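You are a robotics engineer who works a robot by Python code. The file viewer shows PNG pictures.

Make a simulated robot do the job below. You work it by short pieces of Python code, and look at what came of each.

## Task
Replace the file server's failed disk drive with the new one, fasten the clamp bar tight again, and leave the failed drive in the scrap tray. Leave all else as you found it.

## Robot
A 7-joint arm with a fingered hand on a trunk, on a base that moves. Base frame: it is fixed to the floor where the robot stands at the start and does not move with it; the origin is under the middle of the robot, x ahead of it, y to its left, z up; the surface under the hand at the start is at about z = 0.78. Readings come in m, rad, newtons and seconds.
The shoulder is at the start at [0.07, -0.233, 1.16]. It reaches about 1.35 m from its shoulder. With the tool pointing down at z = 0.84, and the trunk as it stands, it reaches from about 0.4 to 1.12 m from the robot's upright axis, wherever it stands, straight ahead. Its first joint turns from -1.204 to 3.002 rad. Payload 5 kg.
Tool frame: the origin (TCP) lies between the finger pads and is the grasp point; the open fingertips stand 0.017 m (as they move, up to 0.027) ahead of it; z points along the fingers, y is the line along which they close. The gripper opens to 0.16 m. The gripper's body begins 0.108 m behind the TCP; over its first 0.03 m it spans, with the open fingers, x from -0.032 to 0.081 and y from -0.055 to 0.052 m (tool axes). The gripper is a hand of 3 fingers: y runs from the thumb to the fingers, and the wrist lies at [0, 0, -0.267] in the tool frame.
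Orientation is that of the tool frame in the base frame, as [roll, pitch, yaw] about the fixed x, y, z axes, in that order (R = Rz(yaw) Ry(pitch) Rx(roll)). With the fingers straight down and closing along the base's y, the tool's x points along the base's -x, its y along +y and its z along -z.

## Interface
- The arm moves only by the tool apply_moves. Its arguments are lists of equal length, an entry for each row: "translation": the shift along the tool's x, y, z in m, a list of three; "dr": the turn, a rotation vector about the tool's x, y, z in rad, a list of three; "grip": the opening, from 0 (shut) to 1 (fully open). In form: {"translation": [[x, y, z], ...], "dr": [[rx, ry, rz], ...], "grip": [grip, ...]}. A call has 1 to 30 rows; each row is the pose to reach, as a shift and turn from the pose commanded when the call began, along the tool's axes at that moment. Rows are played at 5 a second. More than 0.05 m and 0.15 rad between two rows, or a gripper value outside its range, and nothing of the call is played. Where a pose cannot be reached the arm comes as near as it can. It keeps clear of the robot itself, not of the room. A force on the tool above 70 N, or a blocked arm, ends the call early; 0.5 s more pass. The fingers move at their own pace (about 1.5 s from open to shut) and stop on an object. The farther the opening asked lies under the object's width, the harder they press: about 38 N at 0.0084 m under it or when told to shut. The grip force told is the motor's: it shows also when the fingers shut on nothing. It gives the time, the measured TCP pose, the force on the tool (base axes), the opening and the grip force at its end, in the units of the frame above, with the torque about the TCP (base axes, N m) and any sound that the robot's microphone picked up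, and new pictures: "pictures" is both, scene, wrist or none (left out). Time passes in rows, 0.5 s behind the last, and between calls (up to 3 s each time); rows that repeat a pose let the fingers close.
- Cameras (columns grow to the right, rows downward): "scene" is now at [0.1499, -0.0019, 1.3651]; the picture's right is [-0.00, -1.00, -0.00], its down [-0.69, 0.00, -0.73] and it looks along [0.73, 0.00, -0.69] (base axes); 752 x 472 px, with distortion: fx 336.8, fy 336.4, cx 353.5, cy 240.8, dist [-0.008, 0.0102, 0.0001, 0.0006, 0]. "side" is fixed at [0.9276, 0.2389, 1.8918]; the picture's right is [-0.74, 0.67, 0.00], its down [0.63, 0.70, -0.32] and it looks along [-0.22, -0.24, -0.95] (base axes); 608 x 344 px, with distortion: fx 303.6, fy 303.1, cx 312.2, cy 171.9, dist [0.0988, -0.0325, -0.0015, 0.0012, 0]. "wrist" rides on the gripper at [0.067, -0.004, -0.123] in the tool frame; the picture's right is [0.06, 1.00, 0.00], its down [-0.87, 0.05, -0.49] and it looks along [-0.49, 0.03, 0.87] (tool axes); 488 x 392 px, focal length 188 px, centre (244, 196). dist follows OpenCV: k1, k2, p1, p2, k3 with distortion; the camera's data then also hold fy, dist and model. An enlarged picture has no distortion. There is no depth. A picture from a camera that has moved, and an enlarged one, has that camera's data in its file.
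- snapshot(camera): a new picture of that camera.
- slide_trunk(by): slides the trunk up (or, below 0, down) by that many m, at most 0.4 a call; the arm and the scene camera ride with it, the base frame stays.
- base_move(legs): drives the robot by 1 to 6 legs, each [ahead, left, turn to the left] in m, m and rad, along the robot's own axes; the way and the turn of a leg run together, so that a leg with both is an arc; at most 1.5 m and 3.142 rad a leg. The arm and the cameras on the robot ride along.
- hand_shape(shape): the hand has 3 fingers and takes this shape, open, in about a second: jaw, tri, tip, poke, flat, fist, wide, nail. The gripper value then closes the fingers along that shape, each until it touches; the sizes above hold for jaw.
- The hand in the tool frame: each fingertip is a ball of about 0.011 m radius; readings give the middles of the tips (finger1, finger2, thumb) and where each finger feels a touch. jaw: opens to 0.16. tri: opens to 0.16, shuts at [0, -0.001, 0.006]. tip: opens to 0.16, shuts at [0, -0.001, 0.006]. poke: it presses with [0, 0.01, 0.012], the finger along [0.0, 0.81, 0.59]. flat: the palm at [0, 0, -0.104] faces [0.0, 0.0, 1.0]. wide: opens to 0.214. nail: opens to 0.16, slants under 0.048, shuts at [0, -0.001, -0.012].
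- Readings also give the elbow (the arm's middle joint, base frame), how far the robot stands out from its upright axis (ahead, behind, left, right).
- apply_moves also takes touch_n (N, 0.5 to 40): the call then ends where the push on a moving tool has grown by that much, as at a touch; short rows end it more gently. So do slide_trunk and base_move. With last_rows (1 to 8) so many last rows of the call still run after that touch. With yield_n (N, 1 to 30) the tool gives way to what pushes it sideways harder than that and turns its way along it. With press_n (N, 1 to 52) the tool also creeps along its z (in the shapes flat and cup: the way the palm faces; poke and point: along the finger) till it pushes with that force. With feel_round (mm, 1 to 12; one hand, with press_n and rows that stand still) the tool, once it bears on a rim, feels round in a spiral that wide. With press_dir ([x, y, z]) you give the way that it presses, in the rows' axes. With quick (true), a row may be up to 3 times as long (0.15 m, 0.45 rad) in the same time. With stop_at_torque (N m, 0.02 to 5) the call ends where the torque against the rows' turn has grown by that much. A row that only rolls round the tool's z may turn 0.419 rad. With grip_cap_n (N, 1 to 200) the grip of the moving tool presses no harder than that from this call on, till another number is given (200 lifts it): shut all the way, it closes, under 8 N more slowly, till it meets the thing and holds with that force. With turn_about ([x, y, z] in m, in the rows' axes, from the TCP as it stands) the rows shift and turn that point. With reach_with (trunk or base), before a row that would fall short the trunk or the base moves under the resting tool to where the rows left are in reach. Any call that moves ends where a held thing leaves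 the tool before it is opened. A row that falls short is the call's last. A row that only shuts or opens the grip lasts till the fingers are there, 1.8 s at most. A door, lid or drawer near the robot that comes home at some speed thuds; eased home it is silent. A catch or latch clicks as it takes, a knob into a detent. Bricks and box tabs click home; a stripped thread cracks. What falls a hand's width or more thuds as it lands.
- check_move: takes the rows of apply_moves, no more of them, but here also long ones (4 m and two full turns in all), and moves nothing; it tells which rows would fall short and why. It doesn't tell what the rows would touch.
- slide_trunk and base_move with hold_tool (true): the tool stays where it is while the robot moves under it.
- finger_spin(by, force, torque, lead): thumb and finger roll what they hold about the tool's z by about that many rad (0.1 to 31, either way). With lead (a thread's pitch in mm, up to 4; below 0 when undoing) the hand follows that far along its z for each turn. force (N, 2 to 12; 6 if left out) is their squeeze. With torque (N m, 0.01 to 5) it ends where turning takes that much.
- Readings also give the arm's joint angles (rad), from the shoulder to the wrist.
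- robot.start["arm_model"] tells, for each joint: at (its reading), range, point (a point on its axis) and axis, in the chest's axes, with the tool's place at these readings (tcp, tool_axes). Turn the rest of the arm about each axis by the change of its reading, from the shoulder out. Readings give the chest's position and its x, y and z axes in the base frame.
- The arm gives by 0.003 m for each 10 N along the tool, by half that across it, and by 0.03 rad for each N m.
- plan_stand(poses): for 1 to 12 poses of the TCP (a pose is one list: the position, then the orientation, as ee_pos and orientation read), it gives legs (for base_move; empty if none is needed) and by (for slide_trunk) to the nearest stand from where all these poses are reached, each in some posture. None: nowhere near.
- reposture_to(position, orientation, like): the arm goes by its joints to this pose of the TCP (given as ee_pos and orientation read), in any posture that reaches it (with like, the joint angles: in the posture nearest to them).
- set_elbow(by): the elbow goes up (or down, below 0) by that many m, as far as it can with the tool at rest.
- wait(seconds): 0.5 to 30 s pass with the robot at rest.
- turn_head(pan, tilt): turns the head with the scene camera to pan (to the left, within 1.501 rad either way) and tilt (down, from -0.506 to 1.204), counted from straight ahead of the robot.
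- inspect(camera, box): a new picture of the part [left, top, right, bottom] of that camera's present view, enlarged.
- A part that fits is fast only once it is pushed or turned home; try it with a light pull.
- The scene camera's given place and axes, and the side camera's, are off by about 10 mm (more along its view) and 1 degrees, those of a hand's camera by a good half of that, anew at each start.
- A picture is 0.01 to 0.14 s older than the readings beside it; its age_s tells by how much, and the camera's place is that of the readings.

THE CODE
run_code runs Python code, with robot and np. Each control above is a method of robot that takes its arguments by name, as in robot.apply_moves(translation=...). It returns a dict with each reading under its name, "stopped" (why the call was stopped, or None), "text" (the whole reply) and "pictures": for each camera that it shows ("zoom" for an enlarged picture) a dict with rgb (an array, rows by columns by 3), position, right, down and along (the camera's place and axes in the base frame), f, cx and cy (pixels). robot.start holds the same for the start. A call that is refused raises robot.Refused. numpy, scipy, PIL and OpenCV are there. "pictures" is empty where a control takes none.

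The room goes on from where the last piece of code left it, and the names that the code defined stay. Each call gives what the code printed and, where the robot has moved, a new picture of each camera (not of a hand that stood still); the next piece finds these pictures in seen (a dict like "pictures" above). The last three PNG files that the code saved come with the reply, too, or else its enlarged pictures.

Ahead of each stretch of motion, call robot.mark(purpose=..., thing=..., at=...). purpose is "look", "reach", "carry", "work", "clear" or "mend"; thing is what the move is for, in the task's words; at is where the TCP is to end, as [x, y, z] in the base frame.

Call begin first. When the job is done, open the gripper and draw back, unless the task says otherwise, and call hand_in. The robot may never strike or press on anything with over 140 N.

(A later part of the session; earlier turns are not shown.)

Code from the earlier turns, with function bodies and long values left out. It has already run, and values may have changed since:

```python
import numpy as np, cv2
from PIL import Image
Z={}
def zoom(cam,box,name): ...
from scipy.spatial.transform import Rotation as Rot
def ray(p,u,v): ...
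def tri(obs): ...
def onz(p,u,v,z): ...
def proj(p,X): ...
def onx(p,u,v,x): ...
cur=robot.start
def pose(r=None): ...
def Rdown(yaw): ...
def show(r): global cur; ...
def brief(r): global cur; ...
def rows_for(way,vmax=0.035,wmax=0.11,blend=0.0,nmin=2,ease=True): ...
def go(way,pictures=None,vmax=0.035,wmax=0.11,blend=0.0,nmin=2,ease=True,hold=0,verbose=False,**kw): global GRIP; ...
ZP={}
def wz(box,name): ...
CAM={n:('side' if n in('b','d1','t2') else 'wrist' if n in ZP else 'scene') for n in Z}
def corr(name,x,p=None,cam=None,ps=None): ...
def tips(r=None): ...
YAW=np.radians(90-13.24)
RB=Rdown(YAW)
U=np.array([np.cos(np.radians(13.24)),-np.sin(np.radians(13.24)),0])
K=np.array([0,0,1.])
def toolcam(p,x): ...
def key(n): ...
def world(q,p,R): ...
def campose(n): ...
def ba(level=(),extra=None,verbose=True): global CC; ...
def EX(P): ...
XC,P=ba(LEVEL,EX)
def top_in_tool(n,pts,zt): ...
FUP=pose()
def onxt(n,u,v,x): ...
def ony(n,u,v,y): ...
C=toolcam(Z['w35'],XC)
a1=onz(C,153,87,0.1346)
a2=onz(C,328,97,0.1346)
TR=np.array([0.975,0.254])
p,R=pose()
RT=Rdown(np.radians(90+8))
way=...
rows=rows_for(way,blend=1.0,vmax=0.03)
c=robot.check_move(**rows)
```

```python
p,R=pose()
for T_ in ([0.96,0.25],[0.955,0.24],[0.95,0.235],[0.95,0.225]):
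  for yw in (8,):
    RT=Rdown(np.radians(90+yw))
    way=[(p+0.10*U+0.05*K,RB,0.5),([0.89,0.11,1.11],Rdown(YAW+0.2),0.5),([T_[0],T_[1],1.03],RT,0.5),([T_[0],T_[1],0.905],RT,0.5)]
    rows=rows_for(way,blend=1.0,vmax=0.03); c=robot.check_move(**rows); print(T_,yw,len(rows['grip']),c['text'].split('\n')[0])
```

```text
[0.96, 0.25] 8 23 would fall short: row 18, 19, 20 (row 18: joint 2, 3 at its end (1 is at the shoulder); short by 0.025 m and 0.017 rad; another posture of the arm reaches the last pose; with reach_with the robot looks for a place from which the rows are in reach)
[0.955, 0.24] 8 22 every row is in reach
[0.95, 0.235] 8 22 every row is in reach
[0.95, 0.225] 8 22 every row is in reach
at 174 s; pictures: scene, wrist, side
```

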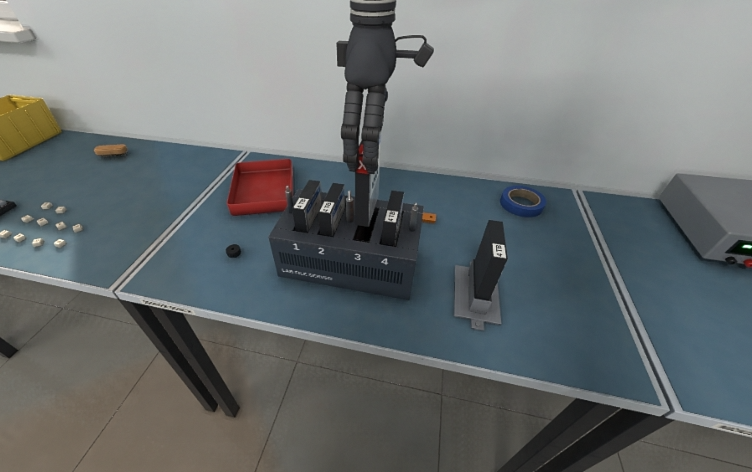

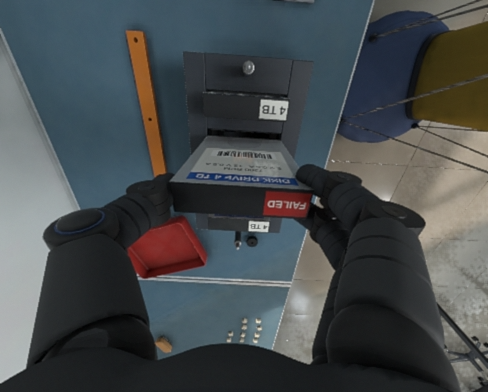

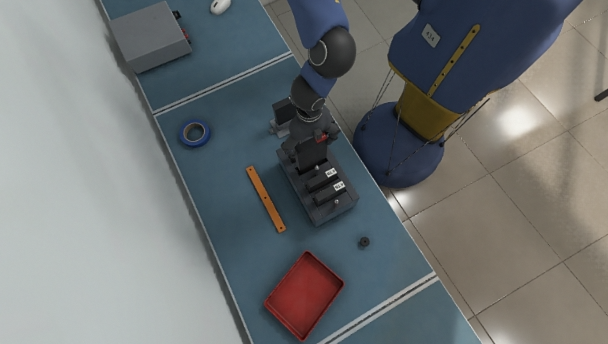

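```python
TR=np.array([0.953,0.232]); RT=Rdown(np.radians(98))
robot.mark(purpose='carry',thing='failed disk drive',at=[TR[0],TR[1],0.912])
p,R=pose()
way=[(p+0.10*U+0.05*K,RB,0.5),([0.89,0.11,1.11],Rdown(YAW+0.2),0.5),([TR[0],TR[1],1.03],RT,0.5),([TR[0],TR[1],0.96],RT,0.5)]
r=go(way,blend=1.0,vmax=0.03,hold=1,pictures='wrist',verbose=True)
zoom('scene',[200,110,360,230],'s17'); zoom('side',[230,225,410,344],'d4')
```

```text
t: 178.7
ee_pos: [0.9517, 0.234, 0.9608]
orientation: [3.141, -0.004, -1.436]
force: [-0.1, 0.6, -5.1]
moment: [-0.04, 0.0, 0.0]
finger_gap: 0.0874
gripper_force: 32.9
shape: jaw
fingertips: [[0.0149, 0.052, 0.0064], [-0.0153, 0.0521, 0.0056], [0.0002, -0.058, 0.0051]]
touch: [[0.0129, 0.0518, 0.0026], [-0.0126, 0.051, 0.0041], [-0.0001, -0.0499, 0.0049]]
joint angles: [1.997, -0.377, -2.456, 0.703, -1.117, 1.026, -0.564]
elbow: [0.5517, -0.0034, 1.343]
joints allow a turn about the tool's z of: [3.665, -2.618]
trunk travel left (down, up): [-0.548, 0.392]
robot x, y, heading: [0.0017, 0.0003, 0.001]
stands out: [1.047, 0.28, 0.336, 0.323]
chest position: [0.0067, -0.0009, 1.1588]
chest axes: [[1.0, 0.0, -0.006], [0.0, 1.0, 0.0], [0.006, 0.0, 1.0]]
head pan, tilt: [0.0, 0.754]
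s17 1318.9 664.4 513.9 (472, 752, 3)
d4 907.4 281.5 -157.1 (346, 608, 3)
at 179 s; pictures: scene, wrist, side, s17.png, d4.png
```

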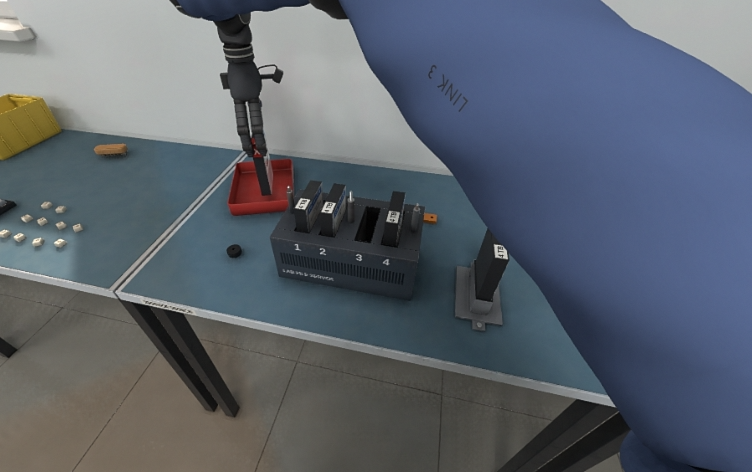

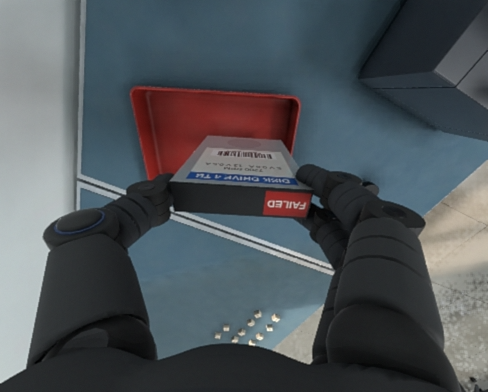

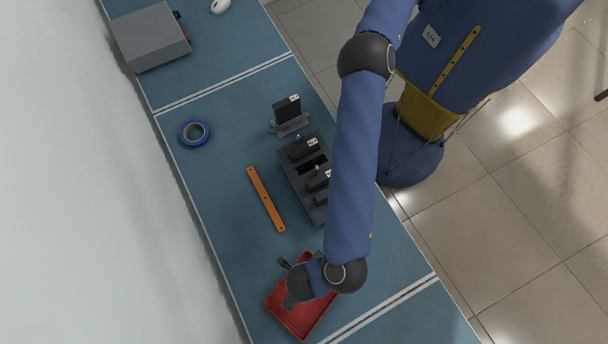

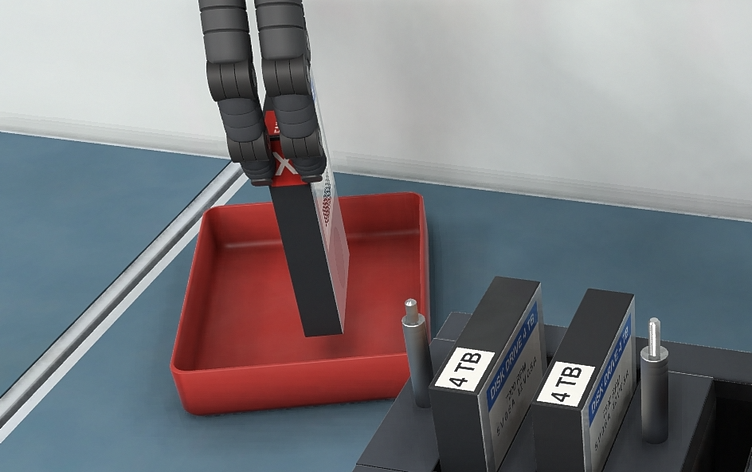

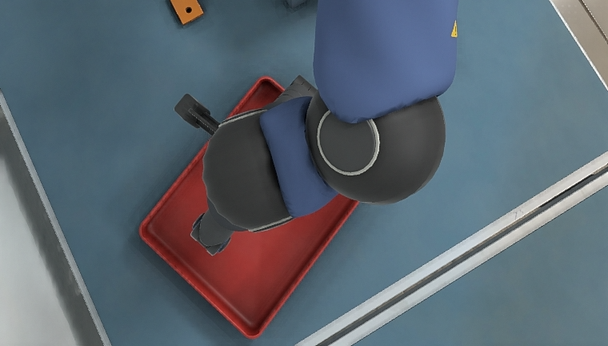

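```python
p,R=pose()
r=go([([p[0],p[1],0.895],R,0.5)],vmax=0.004,ease=False,touch_n=6,verbose=True)
zoom('scene',[310,180,435,258],'s18'); zoom('scene',[200,120,325,230],'s19')
```

```text
t: 181.5
ee_pos: [0.9521, 0.2335, 0.9259]
orientation: [3.141, -0.004, -1.436]
force: [0.6, -0.8, -5.8]
moment: [0.0, -0.03, 0.03]
finger_gap: 0.0873
gripper_force: 32.4
shape: jaw
fingertips: [[0.0149, 0.052, 0.0064], [-0.0153, 0.0521, 0.0056], [0.0002, -0.058, 0.0051]]
touch: [[0.0127, 0.0512, 0.0037], [-0.0131, 0.052, 0.0047], [-0.0007, -0.0498, 0.0058]]
joint angles: [1.96, -0.363, -2.431, 0.724, -1.1, 0.963, -0.543]
elbow: [0.5586, -0.0129, 1.3306]
joints allow a turn about the tool's z of: [3.84, -2.618]
trunk travel left (down, up): [-0.55, 0.39]
robot x, y, heading: [0.0017, 0.0003, 0.001]
stands out: [1.048, 0.28, 0.332, 0.322]
chest position: [0.0069, -0.0007, 1.1587]
chest axes: [[1.0, 0.0, -0.0061], [0.0, 1.0, 0.0], [0.0061, 0.0, 1.0]]
head pan, tilt: [0.0, 0.754]
stopped in row 11: the force on the tool changed by as much as was asked; the commanded pose now lies on the row's line, as far along as the tool got
s18 2025.5 261.7 367.1 (472, 752, 3)
s19 1439.2 765.6 517.7 (472, 752, 3)
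at 181 s; pictures: scene, wrist, side, s18.png, s19.png
```

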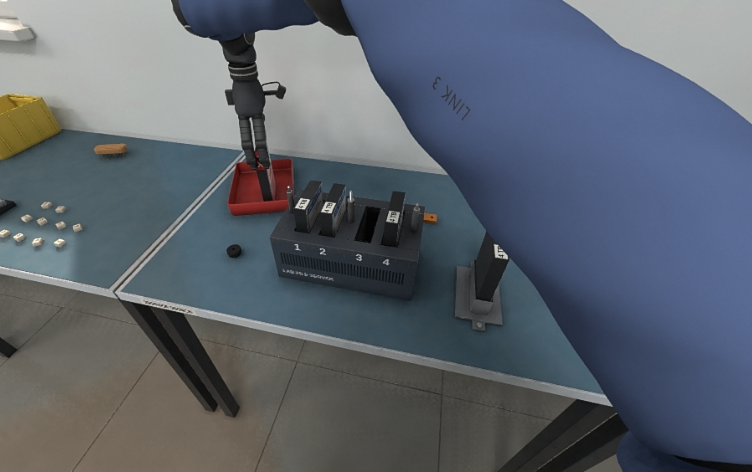

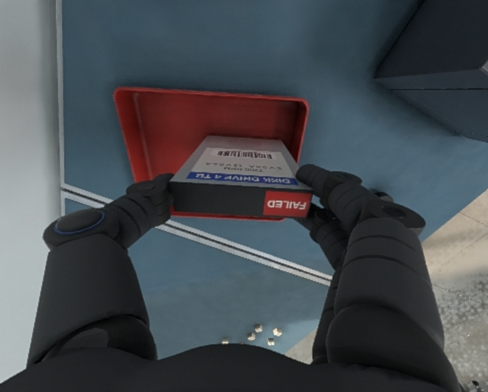

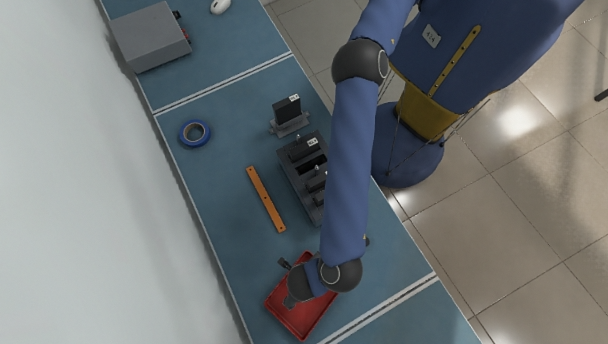

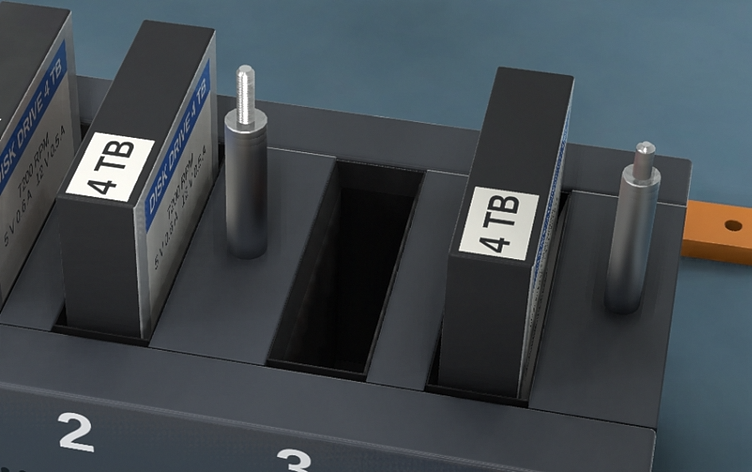

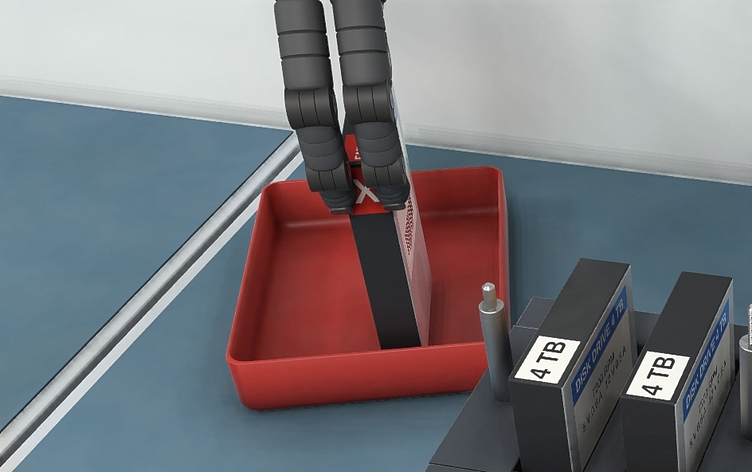

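```python
CAM['s16']='scene'; Cs=corr('s16',XC)
pF,RF=FUP
def onplane(C,u,v,p0,n):
    o,d=ray(C,u,v); return o+d*((p0-o)@n)/(d@n)
front=pF+RF@np.array([0,0.0505,0])
for uv in [(344,352),(388,357),(360,118)]: print(RF.T@(onplane(Cs,*uv,front,RF[:,1])-pF))
wz([180,80,320,192],'w36')
C=toolcam(Z['w36'],XC)
```

```text
[-0.0131  0.0505  0.1346]
[0.0119 0.0505 0.1334]
[-0.0054  0.0505 -0.0103]
w36 654.8 223.1 405.1 (392, 488, 3)
at 181 s; pictures: w36.png
```

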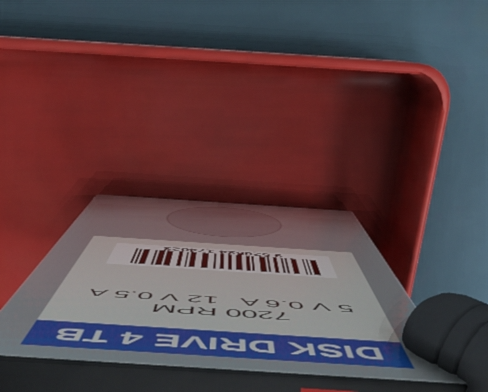

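```python
p,R=pose()
r=go([(p-[0,0,0.014],R,0.5)],vmax=0.001,ease=False,touch_n=5,verbose=True)
wz([180,80,320,192],'w37'); zoom('scene',[200,120,325,230],'s20')
```

```text
t: 182.9
ee_pos: [0.9531, 0.2338, 0.9243]
orientation: [-3.14, -0.006, -1.436]
force: [0.6, -0.4, -4.5]
moment: [0.03, -0.07, -0.02]
finger_gap: 0.0874
gripper_force: 32.3
shape: jaw
fingertips: [[0.0149, 0.052, 0.0064], [-0.0153, 0.0521, 0.0056], [0.0002, -0.058, 0.0051]]
touch: [[0.0127, 0.0505, 0.0031], [-0.0123, 0.0503, 0.0042], [0.0001, -0.0496, 0.0052]]
joint angles: [1.958, -0.367, -2.433, 0.721, -1.1, 0.965, -0.543]
elbow: [0.5595, -0.0115, 1.3287]
joints allow a turn about the tool's z of: [3.84, -2.618]
trunk travel left (down, up): [-0.55, 0.39]
robot x, y, heading: [0.0017, 0.0003, 0.001]
stands out: [1.048, 0.28, 0.334, 0.322]
chest position: [0.0066, -0.0007, 1.1587]
chest axes: [[1.0, 0.0, -0.0059], [0.0, 1.0, -0.0001], [0.0059, 0.0001, 1.0]]
head pan, tilt: [0.0, 0.754]
stopped in row 4: the force on the tool changed by as much as was asked; the commanded pose now lies on the row's line, as far along as the tool got
w37 654.8 223.1 405.1 (392, 488, 3)
s20 1439.2 765.6 517.7 (472, 752, 3)
at 183 s; pictures: scene, wrist, side, w37.png, s20.png
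```

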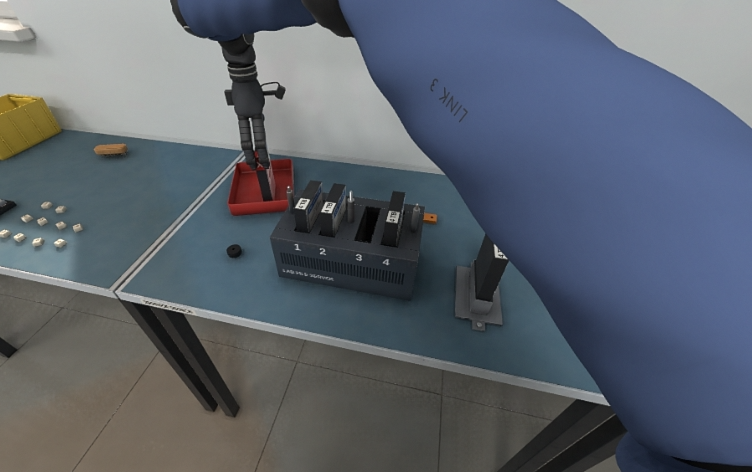

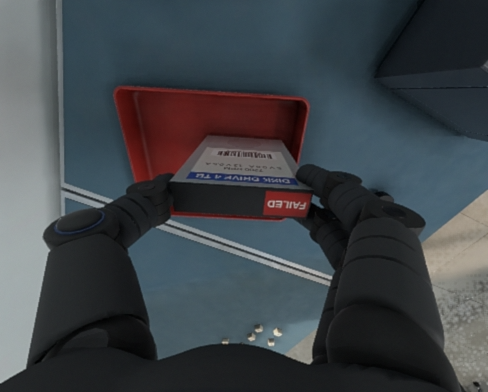

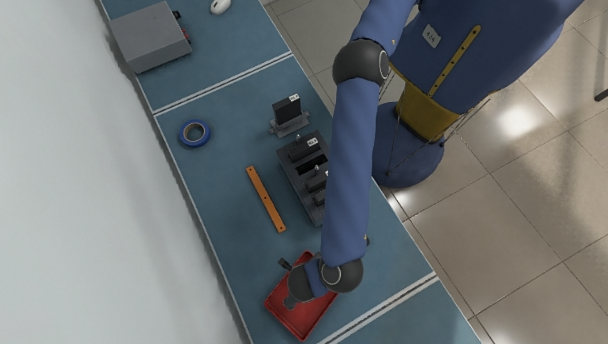

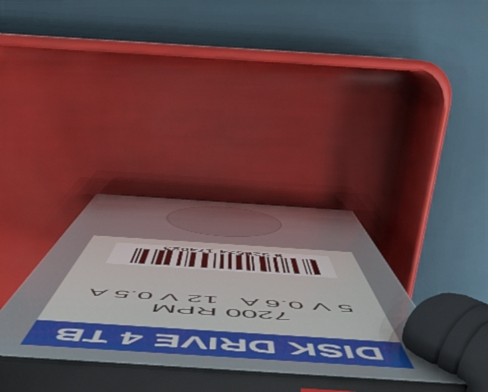

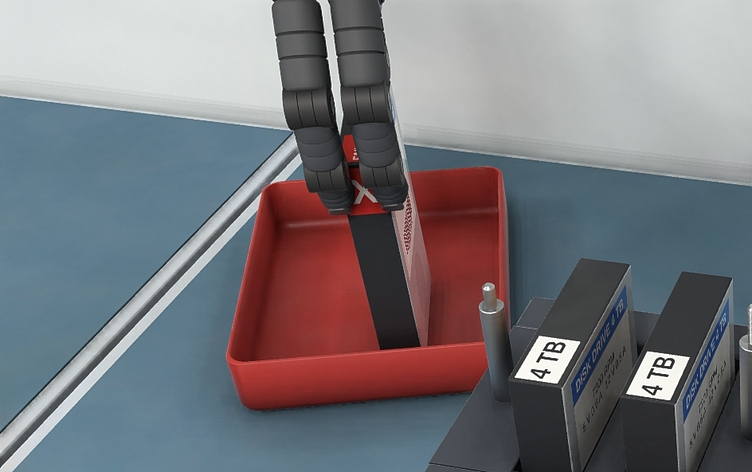

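```python
C=toolcam(Z['w37'],XC)
for z in (0.128,0.1346,0.141):
    a1=onz(C,94,195,z); a2=onz(C,353,210,z); print(z,a1,a2,np.linalg.norm(a1-a2))
r=show(robot.apply_moves(translation=[[0,0,0.001],[0,0,0.002],[0,0,0.002],[0,0,0.002],[0,0,0.002]],dr=[[0,0,0]]*5,grip=[0.5]*5))
p,R=pose(); print('tool M',R.T@np.array(r['moment']),'tool F',R.T@np.array(r['mean force']))
```

```text
0.128 [ 0.0147 -0.0495  0.128 ] [0.0153 0.0502 0.128 ] 0.09961199150999532
0.1346 [ 0.0133 -0.0507  0.1346] [0.0139 0.0515 0.1346] 0.10216763203298694
0.141 [ 0.0119 -0.0519  0.141 ] [0.0125 0.0527 0.141 ] 0.10464582890376666
t: 183.9
ee_pos: [0.9529, 0.2334, 0.9241]
orientation: [-3.14, -0.004, -1.436]
force: [0.1, -0.1, -0.3]
mean force: [0.21, -0.27, -0.58]
moment: [0.04, -0.06, -0.01]
finger_gap: 0.0874
gripper_force: 32.6
shape: jaw
fingertips: [[0.0149, 0.052, 0.0064], [-0.0153, 0.0521, 0.0056], [0.0002, -0.058, 0.0051]]
touch: [[0.0128, 0.0501, 0.0033], [-0.0138, 0.0508, 0.0038], [-0.0001, -0.05, 0.0052]]
joint angles: [1.958, -0.363, -2.429, 0.724, -1.098, 0.962, -0.541]
elbow: [0.5584, -0.008, 1.3287]
joints allow a turn about the tool's z of: [3.84, -2.618]
trunk travel left (down, up): [-0.55, 0.39]
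robot x, y, heading: [0.0017, 0.0003, 0.001]
stands out: [1.047, 0.28, 0.333, 0.322]
chest position: [0.0062, -0.0008, 1.1588]
chest axes: [[1.0, 0.0, -0.0055], [0.0, 1.0, 0.0], [0.0055, 0.0, 1.0]]
head pan, tilt: [0.0, 0.754]
tool M [ 0.0648 -0.0316  0.0103] tool F [ 0.2934 -0.1709  0.5815]
at 184 s; pictures: scene, wrist, side
```

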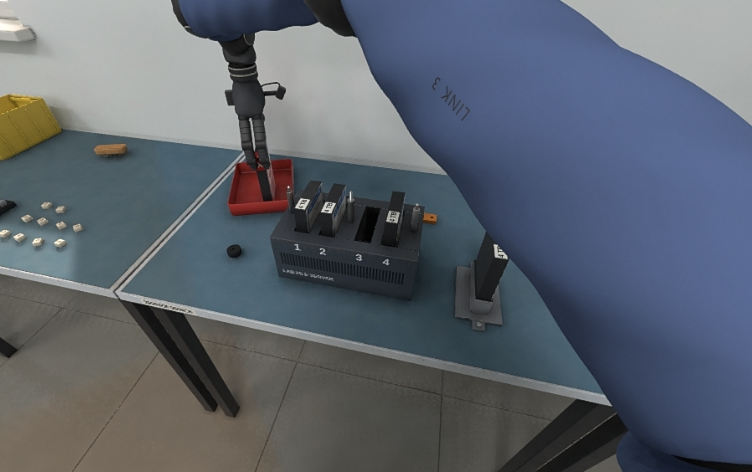

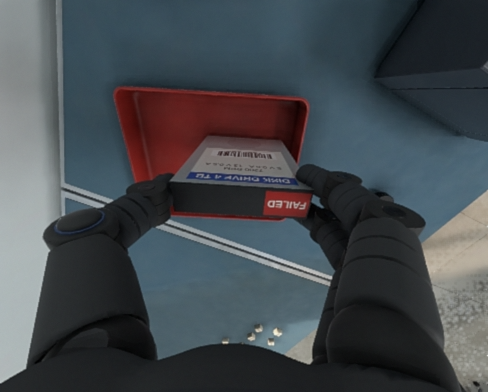

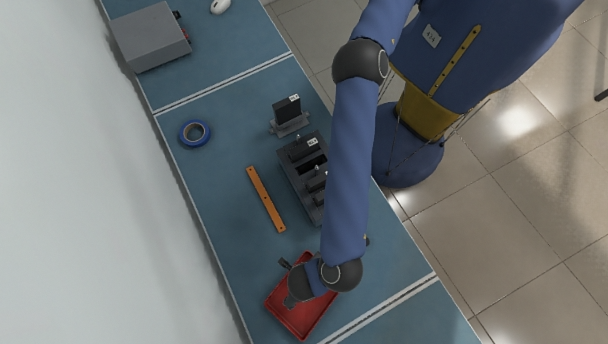

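```python
def avgzoom(cam,box,name,n=6):
    ims=[]
    for i in range(n):
        p=robot.inspect(camera=cam,box=box)['pictures']['zoom']; ims.append(p['rgb'].astype(float))
    p=dict(p); p['avg']=np.mean(ims,0); p['rgb']=p['avg'].round().astype(np.uint8); Z[name]=p; CAM[name]=cam
    if cam=='wrist': ZP[name]=pose()
    return p
def enh(im,g=0.6):
    a=(im/255.)**g; lo,hi=np.percentile(a,[0.5,99.5]); return (np.clip((a-lo)/(hi-lo),0,1)*255).astype(np.uint8)
p1=avgzoom('wrist',[105,70,235,174],'w38'); p2=avgzoom('scene',[222,150,305,220],'s21')
def hp(im):
    g=im[...,0].astype(np.float32); h=cv2.GaussianBlur(g,(0,0),1.5)-cv2.GaussianBlur(g,(0,0),12); return np.clip(128+h*18,0,255).astype(np.uint8)
Image.fromarray(np.hstack([enh(p1['avg']),np.dstack([hp(p1['avg'])]*3)])).save('e1.png')
Image.fromarray(np.vstack([enh(p2['avg']),np.dstack([hp(p2['avg'])]*3)])).save('e2.png')
Image.fromarray(np.hstack([hp(Z['t1']['rgb'])[60:406,130:600],hp(Z['t2']['rgb'])[:,100:420]])).save('e3.png')
```

```text
at 184 s; pictures: e1.png, e2.png, e3.png
```

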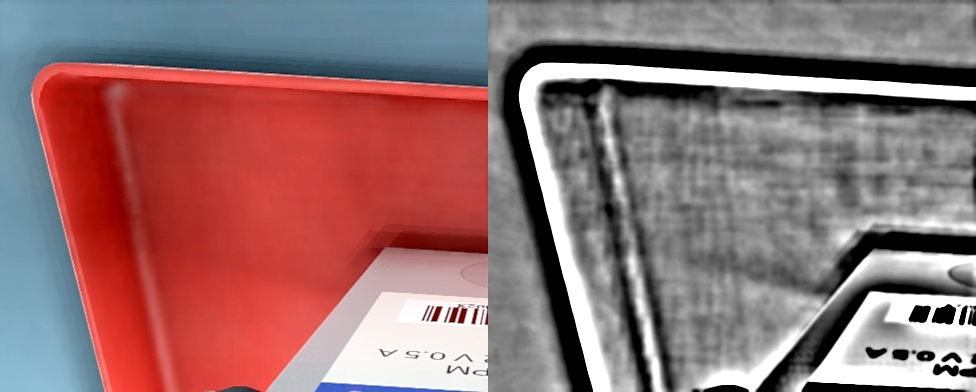

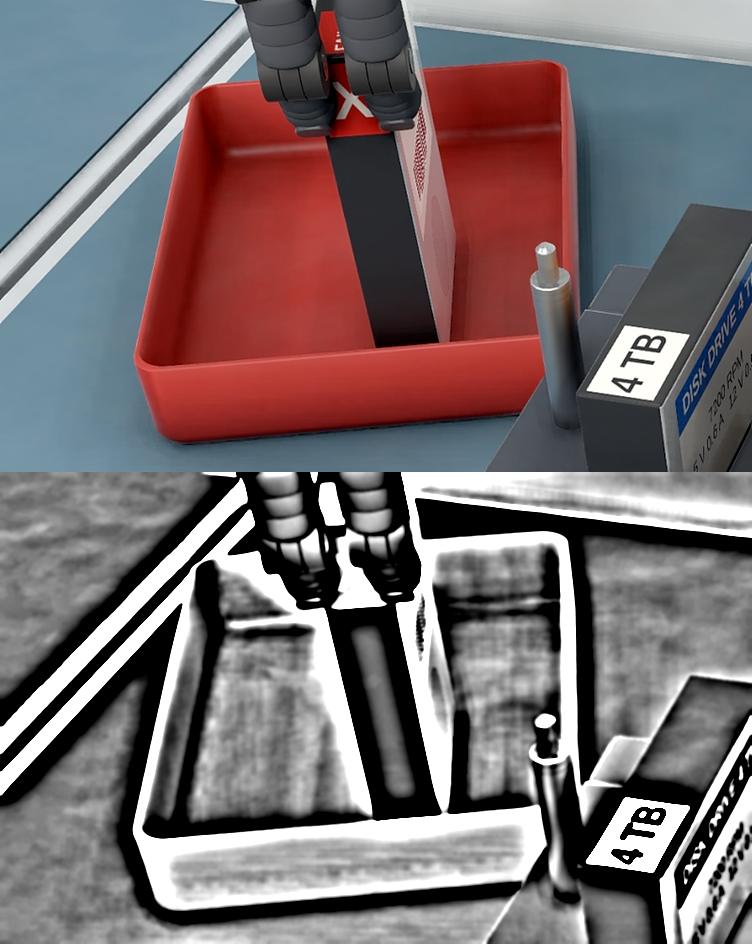

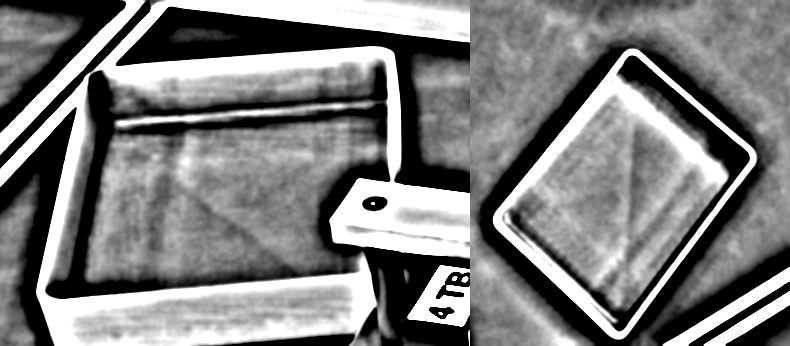

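```python
def wcam(n):
    p,R=campose(n); return world(toolcam(Z[n],XC),p,R)
def lineplane(C,a,b):
    o,d1=ray(C,*a); _,d2=ray(C,*b); n=np.cross(d1,d2); return o,n/np.linalg.norm(n)
Cw=wcam('w38'); Cs=corr('s21',XC)
for nm,wl,sp in [('fillet',((119,110),(170,380)),[(250,152),(500,133)]),('rim outer',((34,110),(103,380)),[(240,83),(500,63)]),('rim inner',((43,110),(112,380)),[(240,87),(500,67)])]:
    o,n=lineplane(Cw,*wl)
    print(nm,[onplane(Cs,u,v,o,n) for u,v in sp])
print('base front',onplane(Cs,180,441,onz(Cs,165,374,0.82),np.array([0.99,0.139,0])))
```

```text
fillet [array([1.08  , 0.3357, 0.7864]), array([1.0943, 0.2212, 0.7875])]
rim outer [array([1.0868, 0.3347, 0.8186]), array([1.1037, 0.218 , 0.819 ])]
rim inner [array([1.0833, 0.3339, 0.8185]), array([1.1013, 0.2177, 0.8182])]
base front [0.8648 0.3126 0.7871]
at 184 s; pictures: none, as the robot has not moved
```

```python
robot.mark(purpose='work',thing='failed disk drive',at=[0.953,0.233,0.923])
def probe(dz,ay,n=5):
    r=robot.apply_moves(translation=[[0,0,dz]]*n,dr=[[0,ay,0]]*n,grip=[0.5]*n,turn_about=[0,0,0.138]); brief(r)
    p,R=pose(); F=R.T@np.array(r['mean force']); M=R.T@np.array(r['moment'])
    Fc=F-R.T@np.array([0,0,-5.9]); Mc=M-np.cross([0,0,0.138],Fc)
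    print('   contact F',Fc,'M about foot',Mc,'cop x,y',-Mc[1]/Fc[2],Mc[0]/Fc[2]); return r
probe(0.002,0.018); probe(0,-0.036)
```

```text
t 185.0 pos [0.9532, 0.2359, 0.9244] ori [3.141, -0.014, -1.434] F [-2.0, -0.6, 3.6] M [-0.06, -0.03, -0.02] gap 0.0873 gf 32.5 stop None
   contact F [ 0.6893  1.5984 -7.9402] M about foot [ 0.2418 -0.0316  0.0203] cop x,y -0.003980446105494783 -0.030457503671007913
t 186.1 pos [0.9532, 0.2304, 0.9259] ori [-3.141, 0.016, -1.436] F [-1.4, 0.0, 2.8] M [0.02, 0.03, 0.0] gap 0.0873 gf 32.7 stop None
   contact F [-0.865   1.1292 -9.7481] M about foot [0.1288 0.0955 0.0004] cop x,y 0.009799244289471066 -0.013212738126208908
at 186 s; pictures: scene, wrist, side
```

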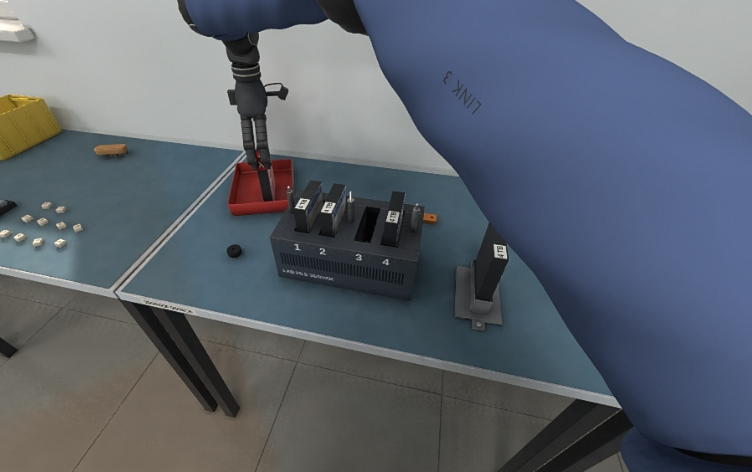

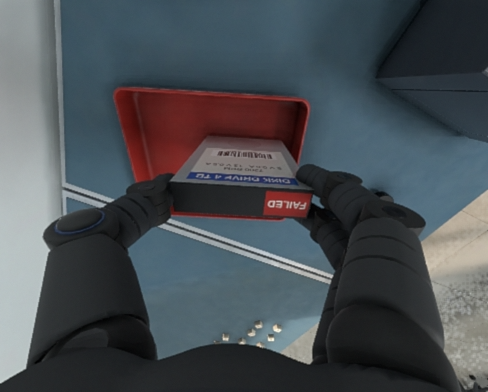

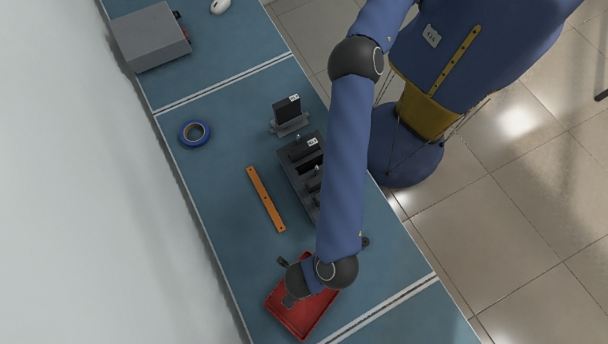

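```python
def avgFM(n=8,s=0.5):
    Fs=[];Ms=[]
    global cur
    for i in range(n):
        r=robot.wait(seconds=s); cur=r; Fs.append(r.get('mean force',r['force'])); Ms.append(r['moment'])
    return np.mean(Fs,0),np.mean(Ms,0),np.std(Fs,0)/np.sqrt(n),np.std(Ms,0)/np.sqrt(n)
F,M,sF,sM=avgFM(8); p,R=pose(); print(F,M,sF,sM)
F=R.T@F; M=R.T@M; Wt=R.T@np.array([0,0,-5.9]); Fc=F-Wt; Mc=M-np.cross([0.0005,0,0.061],Wt)-np.cross([0,0,0.138],Fc)
print('contact F',Fc,'M about foot',Mc,'cop x,y',-Mc[1]/Fc[2],Mc[0]/Fc[2])
```

```text
[-1.1163  0.16    3.4988] [ 0.0163  0.0287 -0.0025] [0.0768 0.0464 0.0825] [0.0098 0.0067 0.0052]
contact F [-0.4589  1.0791 -9.3933] M about foot [0.1229 0.0406 0.0029] cop x,y 0.0043173858176500796 -0.013079696145631307
at 190 s; pictures: scene, wrist, side
```

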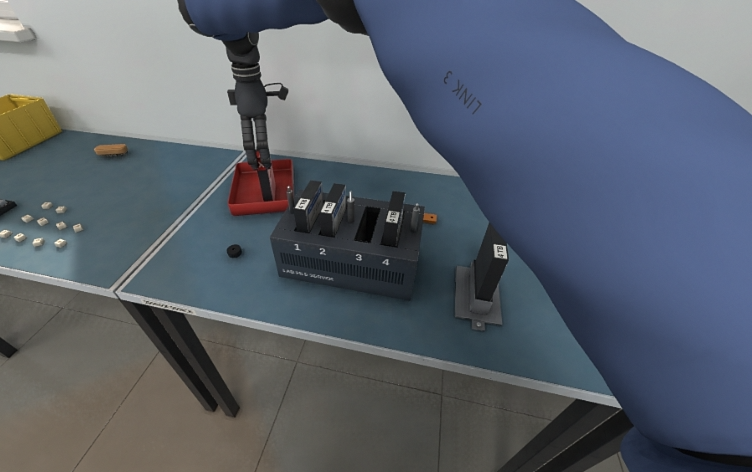

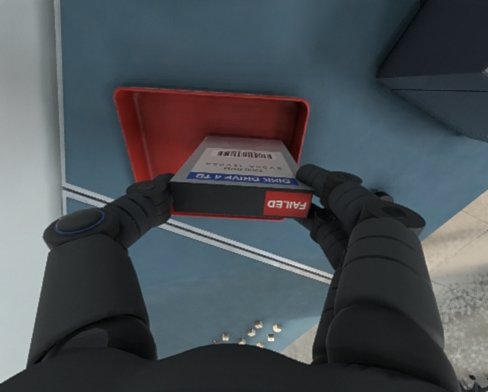

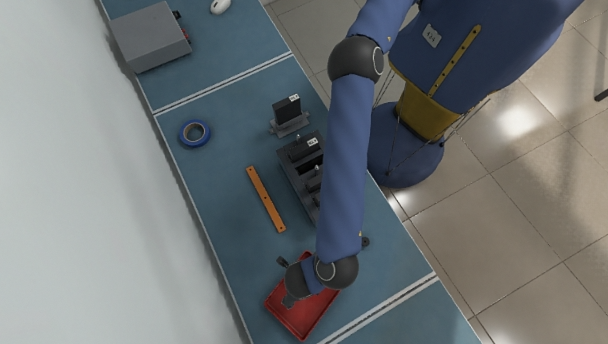

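```python
avgzoom('wrist',[180,80,320,192],'w39',4)
def shift(a,b,box):
    x0,y0,x1,y1=box; A=cv2.cvtColor(a,cv2.COLOR_RGB2GRAY).astype(np.float32); B=cv2.cvtColor(b,cv2.COLOR_RGB2GRAY).astype(np.float32)
    T=A[y0:y1,x0:x1]; m=14; S=B[max(0,y0-m):y1+m,max(0,x0-m):x1+m]; c=cv2.matchTemplate(S,T,cv2.TM_CCOEFF_NORMED); j,i=np.unravel_index(c.argmax(),c.shape)
    def sub(a,b,c): return 0.5*(a-c)/(a-2*b+c)
    di=sub(*c[j,i-1:i+2]) if 0<i<c.shape[1]-1 else 0; dj=sub(*c[j-1:j+2,i]) if 0<j<c.shape[0]-1 else 0
    return round(i+di-min(m,x0),2),round(j+dj-min(m,y0),2),round(float(c.max()),3)
for nm,b in [('bottom L',(75,180,125,225)),('bottom R',(325,195,370,235)),('barcode',(120,235,330,285)),('band',(60,320,380,372))]: print(nm,shift(Z['w37']['rgb'],Z['w39']['rgb'],b))
Image.fromarray(np.hstack([enh(Z['w37']['rgb'].astype(float)),enh(Z['w39']['avg'])])).save('e1.png')
avgzoom('scene',[240,150,290,215],'s22',4); Image.fromarray(enh(Z['s22']['avg'])).save('e2.png')
```

```text
bottom L (np.float64(-0.09), np.float64(1.17), 0.989)
bottom R (np.float64(0.04), np.float64(0.99), 0.996)
barcode (np.float64(0.16), np.float64(0.74), 0.964)
band (np.float64(0.34), np.float64(0.15), 0.985)
at 190 s; pictures: e1.png, e2.png
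```

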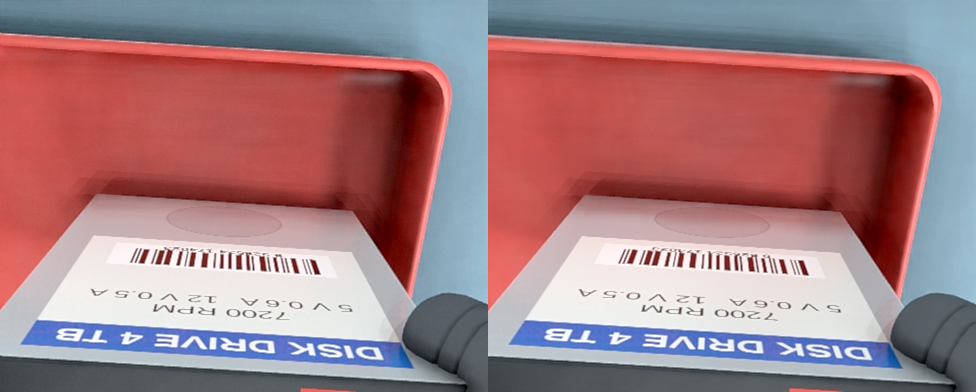

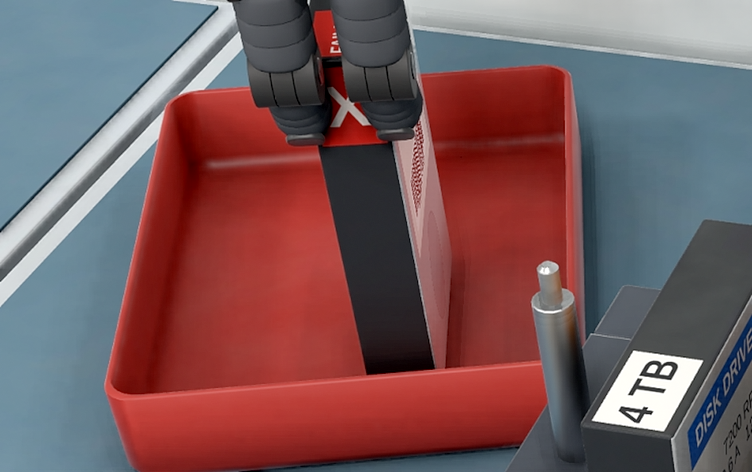

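```python
r=brief(robot.apply_moves(translation=[[0,0,0]]*3,dr=[[0,-0.02,0],[0,-0.04,0],[0,-0.04,0]],grip=[0.5]*3,turn_about=[0,0,0.138]))
def cop(n=6,L=0.138):
    F,M,sF,sM=avgFM(n); p,R=pose()
    F=R.T@F; M=R.T@M; Wt=R.T@np.array([0,0,-5.9]); Fc=F-Wt; Mc=M-np.cross([0.0005,0,0.061],Wt)-np.cross([0,0,L],Fc)
    print('contact F',Fc,'M about foot',Mc,'cop x,y',-Mc[1]/Fc[2],Mc[0]/Fc[2])
cop()
```

```text
t 190.8 pos [0.9551, 0.2246, 0.9237] ori [-3.14, 0.057, -1.435] F [-1.1, -0.6, 4.4] M [-0.02, -0.06, 0.02] gap 0.0873 gf 32.7 stop None
contact F [-0.1223  0.4594 -9.3995] M about foot [0.1226 0.0308 0.0049] cop x,y 0.0032766078047696016 -0.013048095120875689
at 194 s; pictures: scene, wrist, side
```

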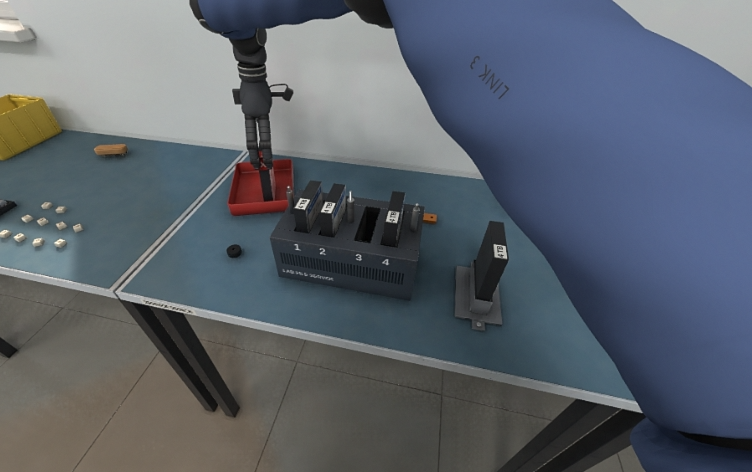

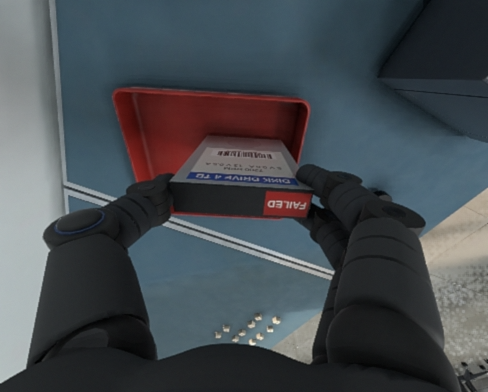

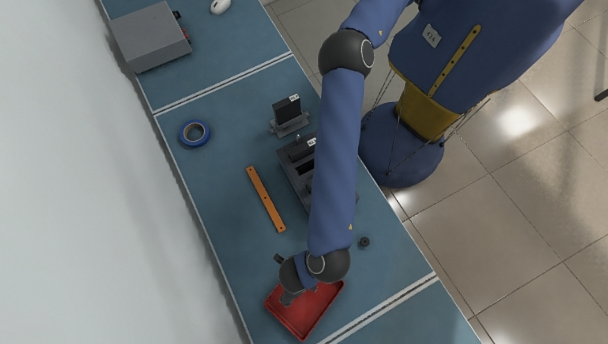

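```python
avgzoom('wrist',[100,70,330,254],'w40',3); Image.fromarray(Z['w40']['rgb']).resize((976,784),Image.LANCZOS).save('e1.png')
print('f j3',onxt('w32',405,143,0.027),'t j3',onxt('w33',148,200,0.012),'t j3 outer',onxt('w33',36,215,0.012))
wz([30,170,150,266],'w41'); wz([320,160,440,256],'w42')
Image.fromarray(np.hstack([enh(Z['w41']['rgb'].astype(float)),enh(Z['w42']['rgb'].astype(float))])).save('e2.png')
zoom('side',[230,235,410,344],'d5')
```

```text
f j3 [ 0.027   0.0647 -0.0186] t j3 [ 0.012  -0.0616 -0.0201] t j3 outer [ 0.012  -0.0721 -0.0253]
w41 763.9 870.3 106.5 (392, 488, 3)
w42 763.9 -309.1 147.2 (392, 488, 3)
d5 992.4 279.3 -204.3 (346, 608, 3)
at 194 s; pictures: w42.png, e2.png, d5.png
```

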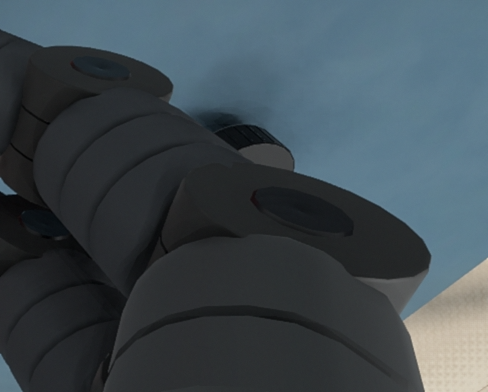

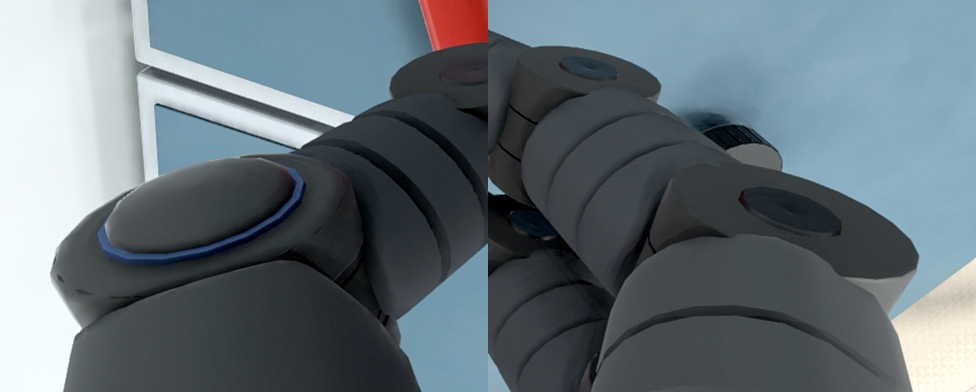

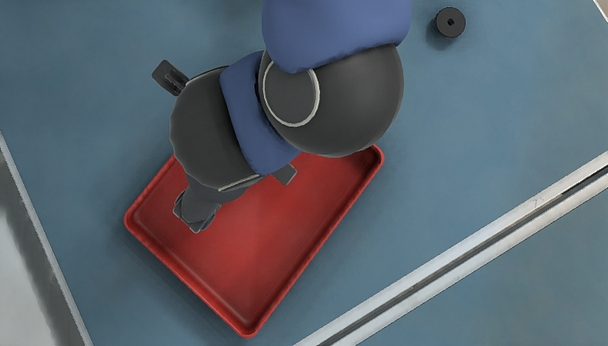

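```python
Image.fromarray(Z['w40']['rgb']).resize((976,784),Image.LANCZOS).save('e1.png')
print('f j2',onxt('w42',302,211,0.028),'t j2',onxt('w41',203,205,0.014),onxt('w41',52,265,0.012))
TA=np.array([np.cos(np.radians(8.1)),np.sin(np.radians(8.1)),0]); TB=np.array([-TA[1],TA[0],0]); TC=np.array([0.9857,0.2555,0.819])
def tr(X): return np.array([(X-TC)@TA,(X-TC)@TB])
for n,pts in [('w39',[(0,35),(420,62),(447,110),(420,270)]),('w38',[(70,62),(488,86),(34,110),(103,380)]),('w37',[(0,33),(415,59),(451,110),(420,270)])]:
    CAM[n]='wrist'; print(n,[tr(onz(wcam(n),u,v,0.819)) for u,v in pts])
Cd=corr('t2',XC); print('side',[tr(onz(Cd,u,v,0.8195)) for u,v in [(245,62),(135,200),(280,62),(372,143),(375,177),(262,328),(135,232),(232,328)]])
```

```text
f j2 [ 0.028   0.0675 -0.0597] t j2 [ 0.014  -0.0739 -0.0601] [ 0.012  -0.0836 -0.0687]
w39 [array([ 0.0376, -0.0853]), array([-0.0947, -0.0851]), array([-0.1064, -0.0718]), array([-0.1087, -0.0177])]
w38 [array([ 0.0976, -0.0849]), array([-0.0236, -0.0854]), array([ 0.1116, -0.0717]), array([0.1112, 0.0143])]
w37 [array([ 0.0373, -0.0852]), array([-0.0939, -0.0852]), array([-0.1086, -0.0712]), array([-0.1092, -0.0172])]
side [array([-0.0868, -0.0864]), array([ 0.0854, -0.0843]), array([-0.1101, -0.0583]), array([-0.1087,  0.0645]), array([-0.0853,  0.0867]), array([0.0913, 0.0869]), array([ 0.1071, -0.0644]), array([0.1098, 0.0648])]
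at 194 s; pictures: e1.png
```

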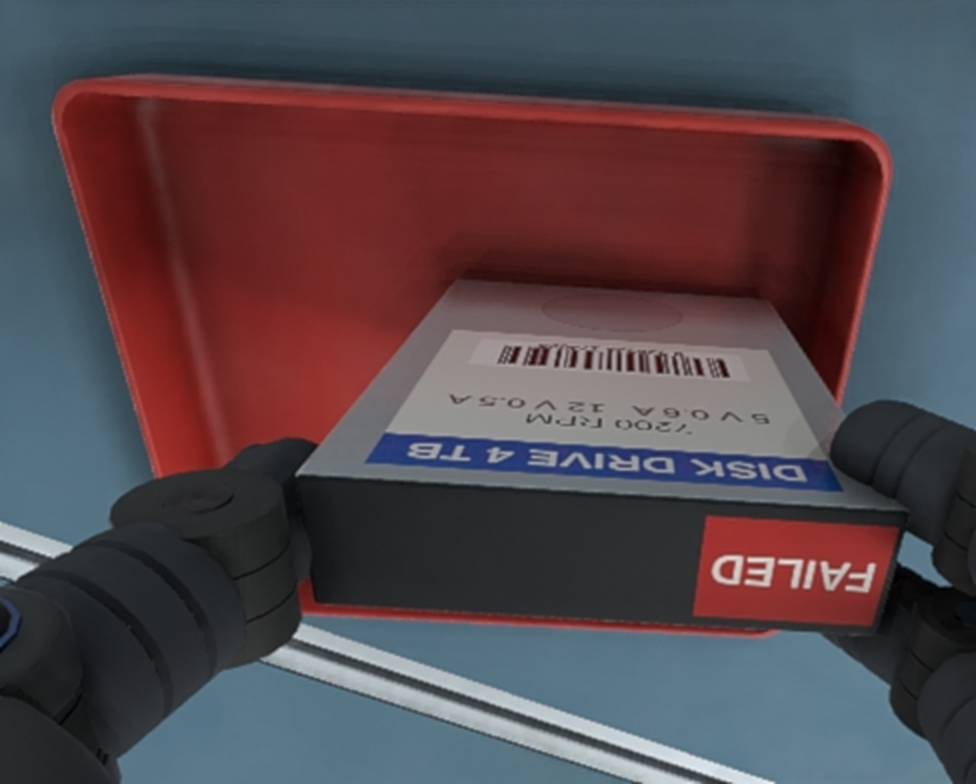

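```python
PIV=np.array([0.0135,0.0003,0.1346]); FLOOR=0.7835
def Rt(yaw,phi): return Rdown(yaw)@Rot.from_euler('y',-phi).as_matrix()
p,R=pose(); foot0=p+R@PIV; print(foot0,tr(foot0))
footT=TC+0.072*TA-0.0015*TB; footT[2]=FLOOR
PHI=np.radians(35)
def sm(s,a,b): t=np.clip((s-a)/(b-a),0,1); return t
way=[]
for s in np.linspace(0,1,13)[1:]:
    yaw=np.radians(97.8+(8.1-97.8)*sm(s,0.04,0.95)); ph=0.057+(PHI-0.057)*sm(s,0.1,1.0)
    f=foot0+(footT-foot0)*sm(s,0.05,1.0)**1.5; f[2]=foot0[2]+0.016*sm(s,0,0.12)-(foot0[2]+0.016-FLOOR-0.008)*sm(s,0.7,1)
    Rw=Rt(yaw,ph); way.append((f-Rw@PIV,Rw,0.5))
    cs=np.array([tr(f-Rw@PIV+Rw@np.array([x,y,0.1346])) for x in(-0.013,0.0135) for y in(-0.051,0.051)]); print(round(s,2),way[-1][0],cs.min(0),cs.max(0))
WAY1=way; RL=Rt(np.radians(8.1),PHI)
def tcp_at(th):
    # grasp point for the drive leaning th from upright, its lower edge at footT
    g=footT+0.1286*(-np.sin(th)*TA+np.cos(th)*K)+0.0135*(np.cos(th)*TA+np.sin(th)*K)
    return g-RL@np.array([0,0.0003,0.006])
print(tcp_at(PHI),footT-RL@PIV,tcp_at(np.radians(84)))
rows=rows_for(WAY1,wmax=0.1); print(len(rows['grip']),robot.check_move(**rows)['text'].split('\n')[0])
rows=rows_for(WAY1+[(tcp_at(np.radians(a)),RL,0.5) for a in(35,50,65,85)],wmax=0.13); print(len(rows['grip']),robot.check_move(**rows)['text'])
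```

```text
[0.9556 0.219  0.7885] [-0.0349 -0.0319]
0.08 [0.9562 0.2251 0.9348] [-0.0848 -0.0358] [ 0.019  -0.0013]
0.17 [0.9603 0.2211 0.9398] [-0.0798 -0.042 ] [0.0256 0.0063]
0.25 [0.9642 0.2167 0.9397] [-0.0719 -0.0474] [0.0327 0.0136]
0.33 [0.9676 0.2135 0.9391] [-0.0618 -0.052 ] [0.0399 0.0204]
0.42 [0.9702 0.2118 0.9383] [-0.0495 -0.0558] [0.0471 0.0265]
0.5 [0.9723 0.2119 0.937 ] [-0.0355 -0.0587] [0.0539 0.0319]
0.58 [0.9742 0.214  0.9355] [-0.0198 -0.0606] [0.0604 0.0365]
0.67 [0.976  0.2184 0.9335] [-0.0027 -0.0613] [0.0665 0.0402]
0.75 [0.9782 0.2252 0.9291] [ 0.0156 -0.061 ] [0.0724 0.0431]
0.83 [0.9812 0.2345 0.9229] [ 0.035  -0.0594] [0.078  0.0451]
0.92 [0.9854 0.2462 0.9164] [ 0.0553 -0.0566] [0.0836 0.0465]
1.0 [0.9918 0.2545 0.9095] [ 0.072  -0.0528] [0.0937 0.0492]
[0.9918 0.2545 0.9015] [0.9918 0.2545 0.9015] [0.9286 0.2456 0.8153]
19 every row is in reach
19 every row is in reach
fingertips at the last pose, as now bent (base frame): [[0.912, 0.296, 0.797], [0.936, 0.3, 0.815], [0.939, 0.189, 0.807]]
at 194 s; pictures: scene, wrist, side
```

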